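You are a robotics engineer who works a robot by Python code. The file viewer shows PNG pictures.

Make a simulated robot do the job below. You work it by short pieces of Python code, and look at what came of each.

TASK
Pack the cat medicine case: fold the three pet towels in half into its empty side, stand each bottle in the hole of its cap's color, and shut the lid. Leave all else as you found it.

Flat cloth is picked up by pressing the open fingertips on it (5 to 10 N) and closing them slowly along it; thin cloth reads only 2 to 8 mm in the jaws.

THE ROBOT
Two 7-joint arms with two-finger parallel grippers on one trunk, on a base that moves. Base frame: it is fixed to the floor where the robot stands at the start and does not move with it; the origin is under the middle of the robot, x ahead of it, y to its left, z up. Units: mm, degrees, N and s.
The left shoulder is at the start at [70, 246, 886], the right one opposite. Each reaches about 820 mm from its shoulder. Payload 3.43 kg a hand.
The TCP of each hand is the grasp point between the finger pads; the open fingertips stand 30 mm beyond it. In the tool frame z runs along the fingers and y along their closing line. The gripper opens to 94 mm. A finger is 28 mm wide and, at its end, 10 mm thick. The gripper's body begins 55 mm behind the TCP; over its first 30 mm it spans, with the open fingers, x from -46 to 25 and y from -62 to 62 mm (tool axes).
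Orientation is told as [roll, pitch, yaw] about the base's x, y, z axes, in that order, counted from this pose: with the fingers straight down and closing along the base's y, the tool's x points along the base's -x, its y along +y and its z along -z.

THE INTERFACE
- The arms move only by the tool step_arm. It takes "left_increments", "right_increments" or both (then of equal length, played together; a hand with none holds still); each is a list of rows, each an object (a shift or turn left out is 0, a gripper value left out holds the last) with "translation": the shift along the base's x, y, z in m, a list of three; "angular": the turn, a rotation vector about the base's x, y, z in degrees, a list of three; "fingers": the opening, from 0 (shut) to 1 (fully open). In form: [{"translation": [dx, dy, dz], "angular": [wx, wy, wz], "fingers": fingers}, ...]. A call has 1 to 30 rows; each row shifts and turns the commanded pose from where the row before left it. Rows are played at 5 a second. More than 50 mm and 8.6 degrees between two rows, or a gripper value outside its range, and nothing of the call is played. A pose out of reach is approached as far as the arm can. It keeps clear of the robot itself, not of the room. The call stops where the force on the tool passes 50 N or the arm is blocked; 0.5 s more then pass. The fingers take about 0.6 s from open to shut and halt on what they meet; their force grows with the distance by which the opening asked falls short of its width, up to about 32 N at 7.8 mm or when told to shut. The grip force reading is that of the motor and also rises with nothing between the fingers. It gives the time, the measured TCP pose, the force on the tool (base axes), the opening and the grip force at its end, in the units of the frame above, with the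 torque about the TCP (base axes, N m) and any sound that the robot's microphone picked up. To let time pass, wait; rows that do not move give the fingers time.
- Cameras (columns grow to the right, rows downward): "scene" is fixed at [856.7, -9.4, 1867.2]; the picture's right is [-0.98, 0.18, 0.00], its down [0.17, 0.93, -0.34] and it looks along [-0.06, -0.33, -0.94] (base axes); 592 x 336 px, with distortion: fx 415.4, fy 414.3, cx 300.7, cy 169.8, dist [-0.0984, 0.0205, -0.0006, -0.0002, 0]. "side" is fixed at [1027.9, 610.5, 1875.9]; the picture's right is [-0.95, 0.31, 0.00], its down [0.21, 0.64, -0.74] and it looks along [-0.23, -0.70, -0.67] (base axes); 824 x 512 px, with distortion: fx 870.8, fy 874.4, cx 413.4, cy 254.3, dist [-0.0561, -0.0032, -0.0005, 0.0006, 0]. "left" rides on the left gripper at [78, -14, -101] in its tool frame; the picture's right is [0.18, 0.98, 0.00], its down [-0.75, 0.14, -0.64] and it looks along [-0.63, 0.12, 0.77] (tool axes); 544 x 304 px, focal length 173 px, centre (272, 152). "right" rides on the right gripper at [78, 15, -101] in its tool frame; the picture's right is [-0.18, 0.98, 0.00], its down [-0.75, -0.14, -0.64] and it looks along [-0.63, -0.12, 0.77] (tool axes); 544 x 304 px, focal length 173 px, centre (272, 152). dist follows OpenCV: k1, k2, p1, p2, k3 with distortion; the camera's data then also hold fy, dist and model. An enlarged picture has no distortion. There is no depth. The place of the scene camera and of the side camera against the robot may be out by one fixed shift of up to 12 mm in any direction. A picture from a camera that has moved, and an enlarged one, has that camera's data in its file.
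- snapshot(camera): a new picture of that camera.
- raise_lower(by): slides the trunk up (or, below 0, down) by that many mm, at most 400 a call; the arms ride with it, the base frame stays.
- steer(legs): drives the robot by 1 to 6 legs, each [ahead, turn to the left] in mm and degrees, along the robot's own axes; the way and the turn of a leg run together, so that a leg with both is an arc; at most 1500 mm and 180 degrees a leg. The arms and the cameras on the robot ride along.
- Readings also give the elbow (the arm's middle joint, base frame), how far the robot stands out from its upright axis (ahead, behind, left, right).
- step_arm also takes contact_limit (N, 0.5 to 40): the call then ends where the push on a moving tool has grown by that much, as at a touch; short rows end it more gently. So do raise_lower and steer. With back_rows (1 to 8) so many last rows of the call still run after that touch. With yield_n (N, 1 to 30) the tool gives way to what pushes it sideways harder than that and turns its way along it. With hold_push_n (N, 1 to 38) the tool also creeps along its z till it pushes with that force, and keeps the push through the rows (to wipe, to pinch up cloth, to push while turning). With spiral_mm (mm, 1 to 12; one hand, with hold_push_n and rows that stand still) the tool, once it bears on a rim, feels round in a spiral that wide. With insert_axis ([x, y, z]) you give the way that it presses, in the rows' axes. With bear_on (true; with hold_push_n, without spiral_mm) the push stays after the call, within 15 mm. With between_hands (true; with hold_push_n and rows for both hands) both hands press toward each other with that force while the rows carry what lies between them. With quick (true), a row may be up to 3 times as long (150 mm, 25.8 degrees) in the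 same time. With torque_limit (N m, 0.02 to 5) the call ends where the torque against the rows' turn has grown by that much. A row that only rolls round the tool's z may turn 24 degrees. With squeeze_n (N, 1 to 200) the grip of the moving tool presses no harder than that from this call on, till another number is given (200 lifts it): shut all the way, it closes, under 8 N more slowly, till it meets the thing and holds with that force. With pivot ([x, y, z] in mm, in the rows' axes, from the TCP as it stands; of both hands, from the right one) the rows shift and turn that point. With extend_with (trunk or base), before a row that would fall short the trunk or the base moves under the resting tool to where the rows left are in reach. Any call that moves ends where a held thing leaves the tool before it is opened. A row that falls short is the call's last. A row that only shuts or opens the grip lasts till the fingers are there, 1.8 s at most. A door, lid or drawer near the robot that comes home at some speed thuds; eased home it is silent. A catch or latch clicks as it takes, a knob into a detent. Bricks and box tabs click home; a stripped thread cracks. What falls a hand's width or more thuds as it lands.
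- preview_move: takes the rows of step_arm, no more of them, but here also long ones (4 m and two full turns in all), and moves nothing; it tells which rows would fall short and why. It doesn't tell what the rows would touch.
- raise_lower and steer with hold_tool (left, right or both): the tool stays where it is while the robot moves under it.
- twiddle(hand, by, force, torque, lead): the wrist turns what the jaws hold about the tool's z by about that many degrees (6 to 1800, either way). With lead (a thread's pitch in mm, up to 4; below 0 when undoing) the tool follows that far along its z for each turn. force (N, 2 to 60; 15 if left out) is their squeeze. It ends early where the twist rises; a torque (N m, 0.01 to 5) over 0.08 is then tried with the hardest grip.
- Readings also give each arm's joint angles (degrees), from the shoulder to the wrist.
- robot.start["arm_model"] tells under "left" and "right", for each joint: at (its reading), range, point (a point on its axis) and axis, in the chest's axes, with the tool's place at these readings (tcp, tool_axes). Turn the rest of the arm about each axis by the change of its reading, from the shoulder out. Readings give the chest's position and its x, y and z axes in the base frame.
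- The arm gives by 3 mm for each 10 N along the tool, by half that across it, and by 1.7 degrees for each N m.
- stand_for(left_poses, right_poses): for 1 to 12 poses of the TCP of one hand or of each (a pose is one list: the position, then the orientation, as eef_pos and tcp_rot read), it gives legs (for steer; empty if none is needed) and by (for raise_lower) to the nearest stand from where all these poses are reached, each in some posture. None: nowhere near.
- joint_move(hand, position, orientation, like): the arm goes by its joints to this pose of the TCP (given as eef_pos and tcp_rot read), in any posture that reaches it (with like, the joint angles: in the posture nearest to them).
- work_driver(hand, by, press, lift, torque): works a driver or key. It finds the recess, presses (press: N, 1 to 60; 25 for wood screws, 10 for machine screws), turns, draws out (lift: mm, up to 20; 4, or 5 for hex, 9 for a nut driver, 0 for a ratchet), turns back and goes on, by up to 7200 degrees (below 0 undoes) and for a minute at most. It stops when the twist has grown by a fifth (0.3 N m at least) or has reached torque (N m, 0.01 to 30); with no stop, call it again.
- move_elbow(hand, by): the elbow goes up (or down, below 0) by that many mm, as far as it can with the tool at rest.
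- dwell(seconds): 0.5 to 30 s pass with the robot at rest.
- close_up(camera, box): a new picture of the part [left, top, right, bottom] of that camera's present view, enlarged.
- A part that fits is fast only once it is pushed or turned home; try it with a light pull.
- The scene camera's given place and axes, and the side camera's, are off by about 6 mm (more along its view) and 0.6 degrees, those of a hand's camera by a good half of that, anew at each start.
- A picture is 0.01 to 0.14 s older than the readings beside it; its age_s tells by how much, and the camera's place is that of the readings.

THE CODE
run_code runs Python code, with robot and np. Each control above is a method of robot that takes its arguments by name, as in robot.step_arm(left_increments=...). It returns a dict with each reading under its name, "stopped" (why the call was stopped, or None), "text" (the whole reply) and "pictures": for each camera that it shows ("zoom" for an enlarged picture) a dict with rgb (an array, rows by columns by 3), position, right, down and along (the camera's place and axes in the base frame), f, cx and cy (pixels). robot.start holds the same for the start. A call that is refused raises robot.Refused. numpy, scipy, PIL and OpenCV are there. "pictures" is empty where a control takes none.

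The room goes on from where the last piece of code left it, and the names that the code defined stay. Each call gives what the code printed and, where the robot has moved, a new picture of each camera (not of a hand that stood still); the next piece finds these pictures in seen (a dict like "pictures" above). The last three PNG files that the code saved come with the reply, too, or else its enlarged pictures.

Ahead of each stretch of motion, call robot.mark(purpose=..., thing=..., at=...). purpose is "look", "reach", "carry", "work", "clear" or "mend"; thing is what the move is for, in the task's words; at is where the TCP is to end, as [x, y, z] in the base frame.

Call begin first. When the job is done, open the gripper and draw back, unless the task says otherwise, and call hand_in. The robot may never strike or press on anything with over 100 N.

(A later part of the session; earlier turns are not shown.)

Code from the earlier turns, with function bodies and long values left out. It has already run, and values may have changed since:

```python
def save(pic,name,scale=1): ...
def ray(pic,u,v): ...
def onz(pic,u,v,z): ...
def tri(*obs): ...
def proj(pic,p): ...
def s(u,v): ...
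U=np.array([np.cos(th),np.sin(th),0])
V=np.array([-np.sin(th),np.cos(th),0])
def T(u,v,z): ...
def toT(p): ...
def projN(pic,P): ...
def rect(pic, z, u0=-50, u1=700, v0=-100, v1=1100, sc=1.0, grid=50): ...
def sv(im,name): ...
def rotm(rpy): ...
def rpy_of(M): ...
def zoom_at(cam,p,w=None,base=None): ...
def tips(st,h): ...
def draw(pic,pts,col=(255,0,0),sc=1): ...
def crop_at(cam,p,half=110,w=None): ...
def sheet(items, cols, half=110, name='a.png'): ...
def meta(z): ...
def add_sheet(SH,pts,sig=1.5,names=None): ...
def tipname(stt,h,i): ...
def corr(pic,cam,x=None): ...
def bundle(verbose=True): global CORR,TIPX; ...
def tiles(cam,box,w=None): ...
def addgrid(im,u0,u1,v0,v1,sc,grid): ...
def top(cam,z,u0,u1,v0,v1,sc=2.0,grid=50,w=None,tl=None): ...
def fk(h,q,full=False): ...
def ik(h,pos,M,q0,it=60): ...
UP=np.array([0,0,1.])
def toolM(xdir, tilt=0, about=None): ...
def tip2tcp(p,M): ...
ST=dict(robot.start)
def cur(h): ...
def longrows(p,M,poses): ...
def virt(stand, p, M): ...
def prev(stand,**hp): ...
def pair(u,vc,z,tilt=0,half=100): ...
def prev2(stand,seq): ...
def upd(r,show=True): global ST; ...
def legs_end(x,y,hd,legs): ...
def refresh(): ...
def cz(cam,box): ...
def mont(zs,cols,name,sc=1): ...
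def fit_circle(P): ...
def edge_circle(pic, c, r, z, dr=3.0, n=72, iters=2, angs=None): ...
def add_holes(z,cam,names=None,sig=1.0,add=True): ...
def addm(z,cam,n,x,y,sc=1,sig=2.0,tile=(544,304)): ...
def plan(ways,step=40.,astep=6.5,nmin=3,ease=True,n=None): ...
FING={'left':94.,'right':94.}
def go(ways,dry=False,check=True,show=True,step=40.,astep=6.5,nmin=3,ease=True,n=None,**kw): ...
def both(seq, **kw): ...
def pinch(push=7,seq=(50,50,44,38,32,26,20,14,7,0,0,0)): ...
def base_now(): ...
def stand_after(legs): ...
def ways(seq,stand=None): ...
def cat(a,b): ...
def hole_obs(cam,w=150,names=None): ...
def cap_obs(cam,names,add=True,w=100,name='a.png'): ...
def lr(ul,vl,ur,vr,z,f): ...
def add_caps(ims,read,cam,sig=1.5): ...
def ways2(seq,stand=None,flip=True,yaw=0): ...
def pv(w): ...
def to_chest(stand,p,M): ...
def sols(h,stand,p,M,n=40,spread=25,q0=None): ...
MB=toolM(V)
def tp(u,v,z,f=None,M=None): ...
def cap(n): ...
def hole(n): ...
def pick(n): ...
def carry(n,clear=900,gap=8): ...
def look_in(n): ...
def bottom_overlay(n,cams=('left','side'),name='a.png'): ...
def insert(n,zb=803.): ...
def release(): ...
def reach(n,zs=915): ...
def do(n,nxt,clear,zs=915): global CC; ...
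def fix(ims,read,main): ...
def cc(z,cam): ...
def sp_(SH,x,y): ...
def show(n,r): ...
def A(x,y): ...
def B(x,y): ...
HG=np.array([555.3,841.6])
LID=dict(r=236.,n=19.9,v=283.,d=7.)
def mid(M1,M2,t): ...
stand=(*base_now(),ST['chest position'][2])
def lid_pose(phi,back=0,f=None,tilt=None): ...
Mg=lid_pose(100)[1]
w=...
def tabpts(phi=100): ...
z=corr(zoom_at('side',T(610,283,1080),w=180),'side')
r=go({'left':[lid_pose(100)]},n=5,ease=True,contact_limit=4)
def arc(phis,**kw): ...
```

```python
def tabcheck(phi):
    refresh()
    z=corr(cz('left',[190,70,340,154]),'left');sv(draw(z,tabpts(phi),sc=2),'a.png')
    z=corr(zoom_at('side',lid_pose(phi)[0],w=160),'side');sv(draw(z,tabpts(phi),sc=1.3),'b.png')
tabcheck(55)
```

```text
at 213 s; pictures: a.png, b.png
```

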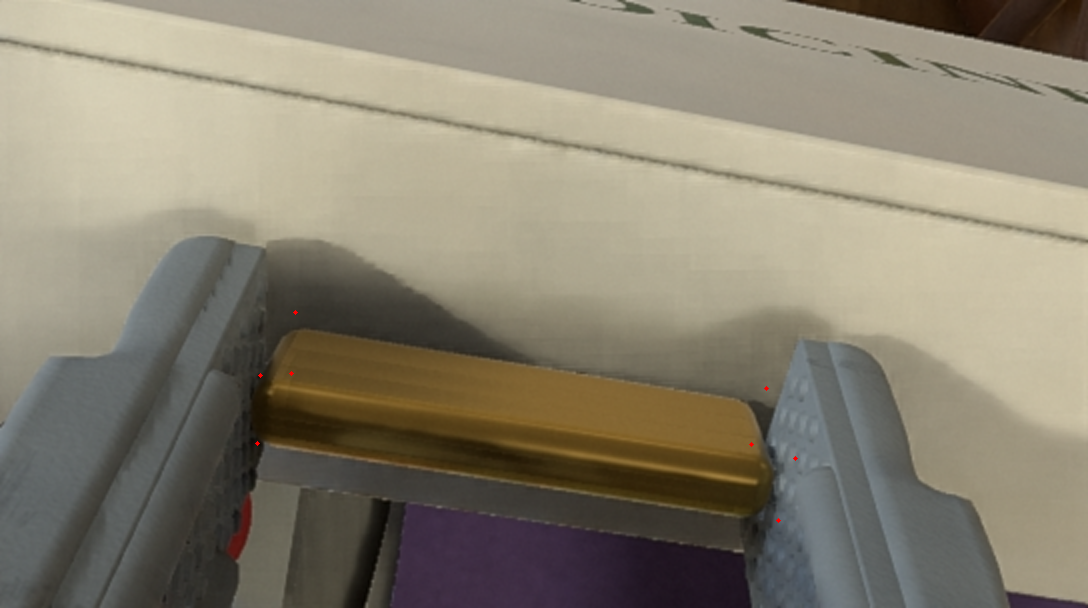

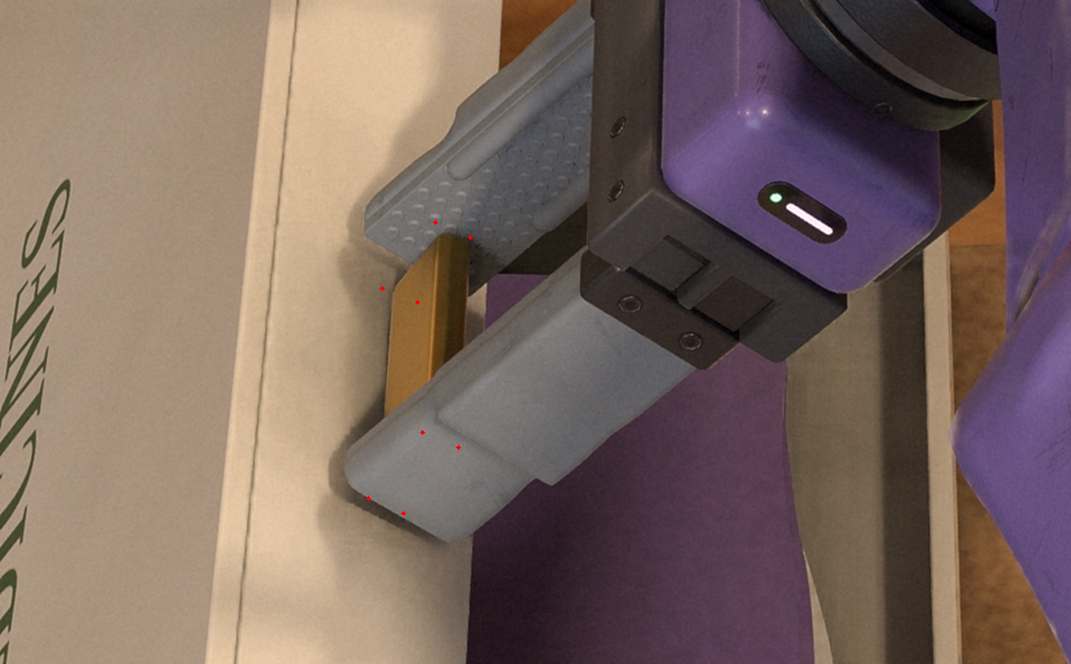

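```python
LID.update(v=283.9)
r=arc([54,52,48.5,44.5,40,35.5,31,26.5,22,18,14.5,11.5,9,7,5.5,5])
if not r['stopped'] and ST['left_grip_width']>57:
    r=arc([4,3,2.2,1.5,0.9,0.4,0,-0.4,-0.8,-1.2],contact_limit=7)
    print(r['text'])
tabcheck(0)
```

```text
stopped: None | t 216.1
  left tcpT [304.7 283.7 895.6] tipT [329.  283.7 878.1] rot [0.0, 54.4, 165.7] F [3.6, -4.5, -1.9] w 60.0 g 19.5 q [122.4, -6.8, 57.4, 119.2, -86.3, -100.3, -7.1] elb [ 249.2  508.3 1236. ]
  right tcpT [240.7 100.1 974.4] tipT [240.7 100.1 944.4] rot [0.1, 0.0, 75.6] F [-0.8, 0.2, 0.3] w 39.8 g 0.1 q [96.1, 65.3, 96.2, 127.8, 57.9, 120.8, 100.4] elb [  12.3 -141.3 1116. ]
  base [-102.3  388.6 1096.8] -11.6
   ["left joints allow a turn about the tool's z of: [160.0, -180.0]"]
stopped: stopped in row 8 (left hand): the force on the tool changed by as much as was asked; the commanded pose now lies on the row's line, as far along as the tool got | t 218.2
  left tcpT [302.  283.8 878.6] tipT [326.6 283.7 861.4] rot [0.1, 55.1, 165.7] F [3.8, -3.4, 0.1] w 60.0 g 19.5 q [121.2, -9.6, 55.2, 118.5, -87.8, -100.0, -4.2] elb [ 247.   496.4 1228. ]
  right tcpT [240.5  99.8 974.4] tipT [240.4  99.8 944.4] rot [0.1, 0.0, 75.6] F [-0.6, 0.0, -0.1] w 39.8 g 0.0 q [96.1, 65.3, 96.2, 127.8, 57.9, 120.8, 100.4] elb [  12.3 -141.3 1116. ]
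  base [-102.3  388.6 1096.7] -11.6
   ["left joints allow a turn about the tool's z of: [160.0, -170.0]", "stopped in row 8 (left hand): the force on the tool changed by as much as was asked; the commanded pose now lies on the row's line, as far along as the tool got"]
clock: 218.2
left_eef_pos: [807.7, -189.6, 878.6]
left_tcp_rot: [0.1, 55.1, 165.7]
left_force: [3.8, -3.4, 0.1]
left_wrist_torque: [-0.13, 0.02, -0.15]
left_grip_width: 60.0
left_grasp_force: 19.5
left_joint angles: [121.2, -9.6, 55.2, 118.5, -87.8, -100.0, -4.2]
left_elbow: [807.0, 30.0, 1228.0]
right_eef_pos: [702.7, -352.7, 974.4]
right_tcp_rot: [0.1, 0.0, 75.6]
right_force: [-0.6, 0.0, -0.1]
right_wrist_torque: [-0.04, -0.09, 0.01]
right_grip_width: 39.8
right_grasp_force: 0.0
right_joint angles: [96.1, 65.3, 96.2, 127.8, 57.9, 120.8, 100.4]
right_elbow: [422.0, -530.0, 1116.0]
left joints allow a turn about the tool's z of: [160.0, -170.0]
trunk travel left (down, up): [-677.0, 163.0]
robot x, y, heading: [441.8, 11.8, -25.9]
stands out: [460.0, 270.0, 310.0, 560.0]
chest position: [444.0, 11.3, 1096.7]
chest axes: [[0.9, -0.4358, -0.0009], [0.4358, 0.9, 0.0005], [0.0006, -0.0008, 1.0]]
stopped in row 8 (left hand): the force on the tool changed by as much as was asked; the commanded pose now lies on the row's line, as far along as the tool got
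at 218 s; pictures: scene, left, side, a.png, b.png
```

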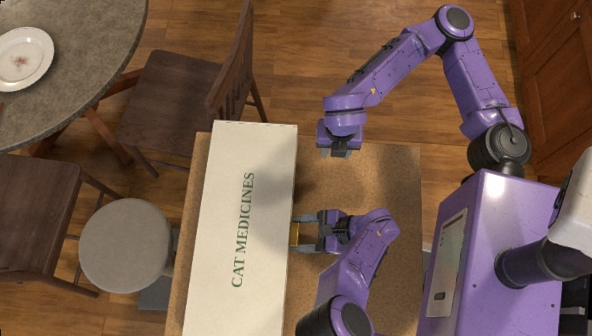

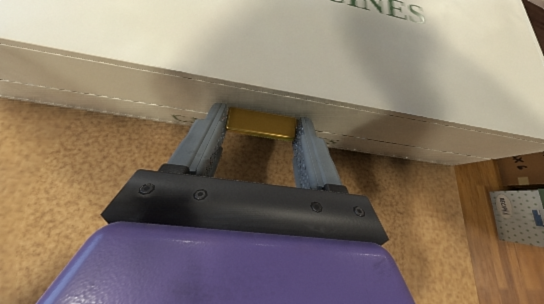

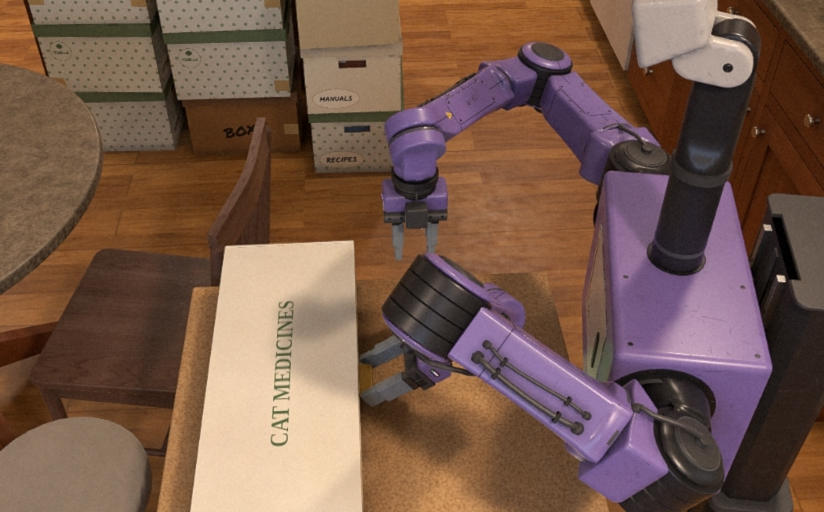

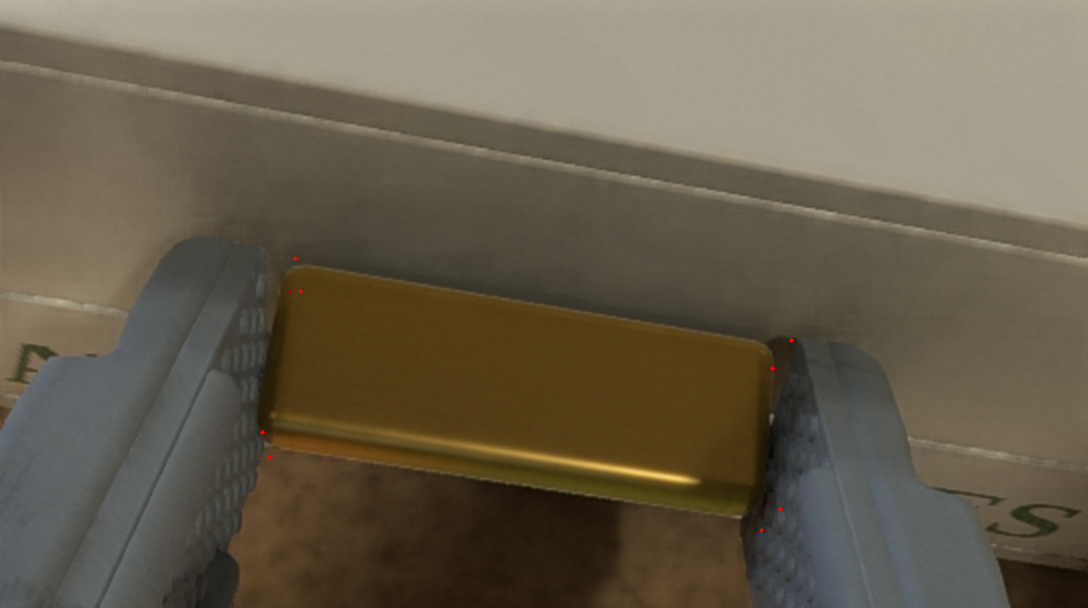

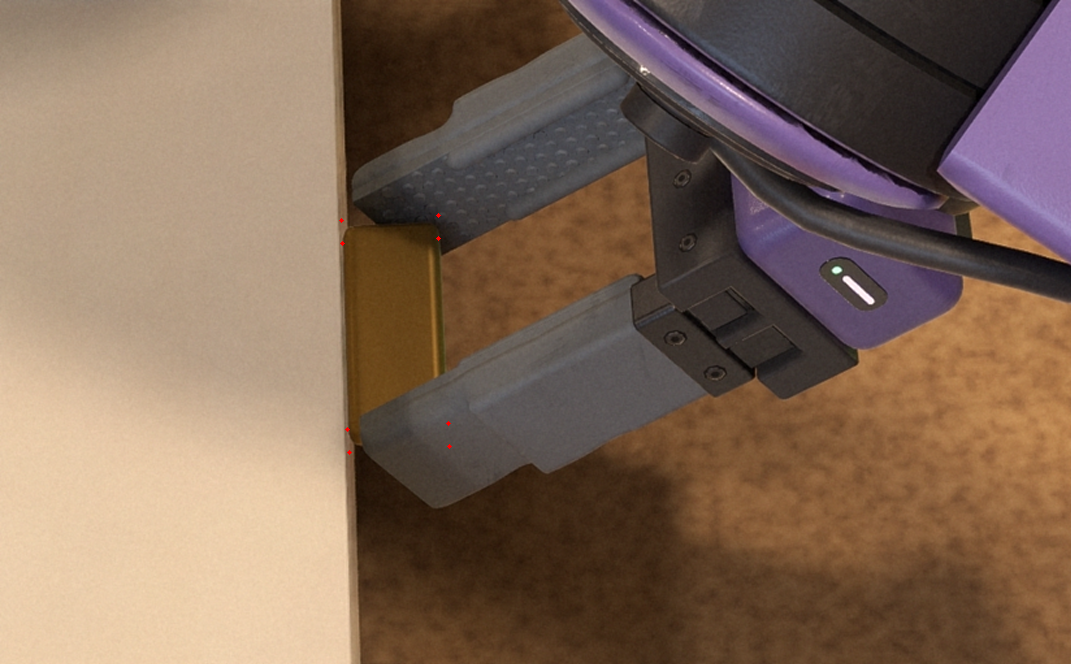

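```python
p,M,_=lid_pose(0,55)
robot.mark(purpose='clear',thing='lid',at=(p+UP*45+V*25).tolist())
upd(robot.step_arm(left_increments=[{'fingers':68/94},{'fingers':80/94}]),False);FING['left']=80.
r=go({'left':[lid_pose(0,25,86),(p+UP*45+V*25,M,94)]},step=20)
refresh()
save(zoom_at('right',T(337,40,845),w=130),'a.png',2)
save(zoom_at('left',T(337,350,850),w=330),'b.png',2)
sv(top('scene',896,300,600,-20,560,2.2),'c.png')
```

```text
stopped: None | t 221.5
  left tcpT [253.5 309.3 951.3] tipT [277.9 309.5 933.9] rot [-0.6, 54.5, 165.5] F [0.4, -1.1, -0.8] w 92.8 g 0.1 q [132.6, -3.6, 66.5, 129.8, -73.0, -105.3, -3.2] elb [ 222.4  528.3 1283. ]
  right tcpT [240.  100.3 974.8] tipT [240.  100.3 944.8] rot [0.0, 0.0, 75.6] F [-0.3, -0.3, 0.1] w 39.8 g 0.1 q [96.1, 65.3, 96.2, 127.8, 57.9, 120.8, 100.4] elb [  12.3 -141.3 1116. ]
  base [-102.3  388.6 1096.7] -11.6
   ["left joints allow a turn about the tool's z of: [190.0, -180.0]"]
at 222 s; pictures: scene, left, side, a.png, b.png, c.png
```

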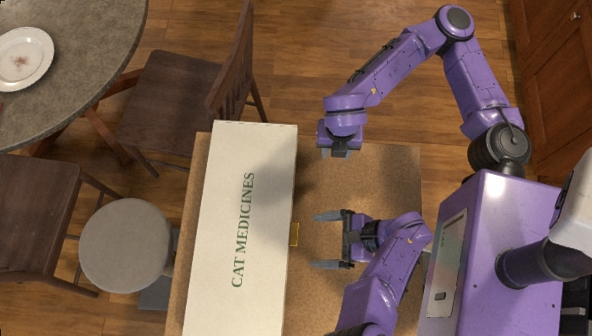

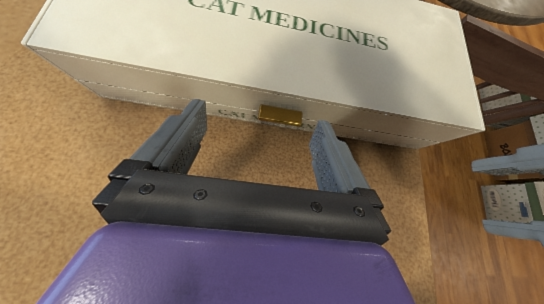

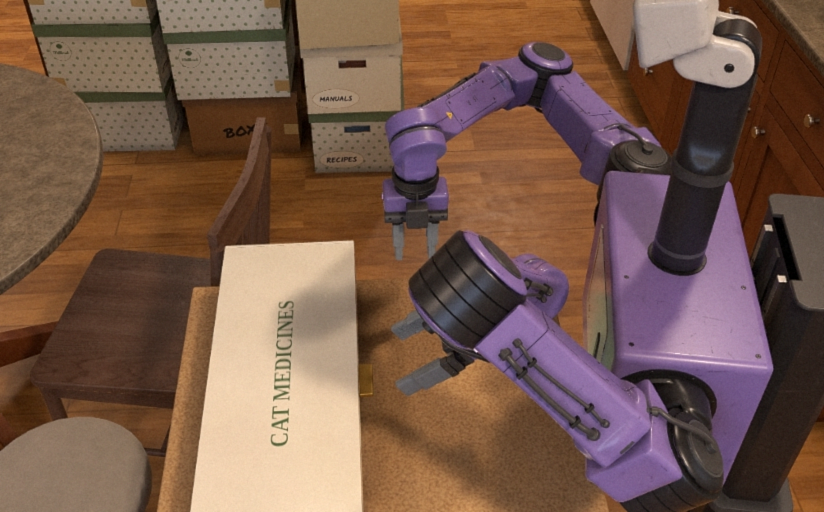

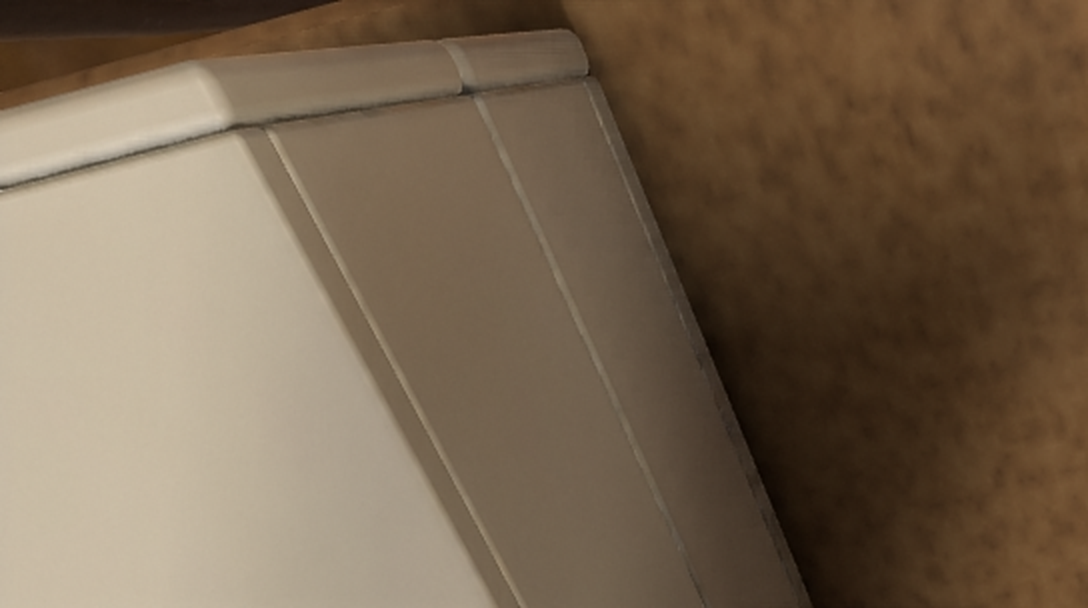

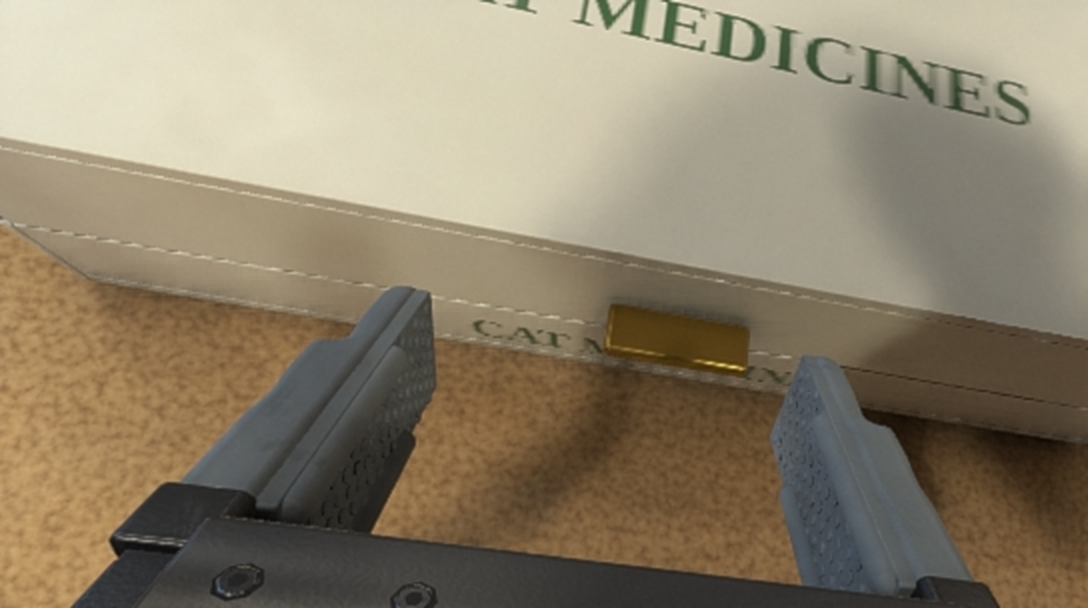

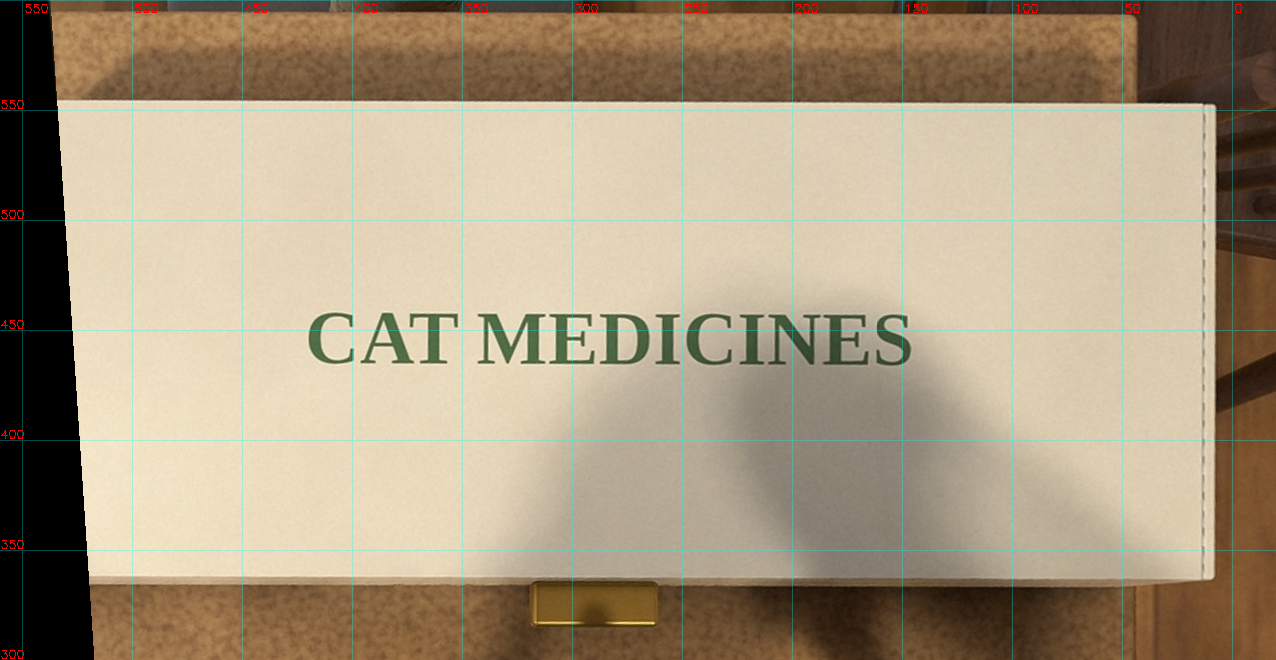

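Request:
hand_in()

```text
Handed in.
```

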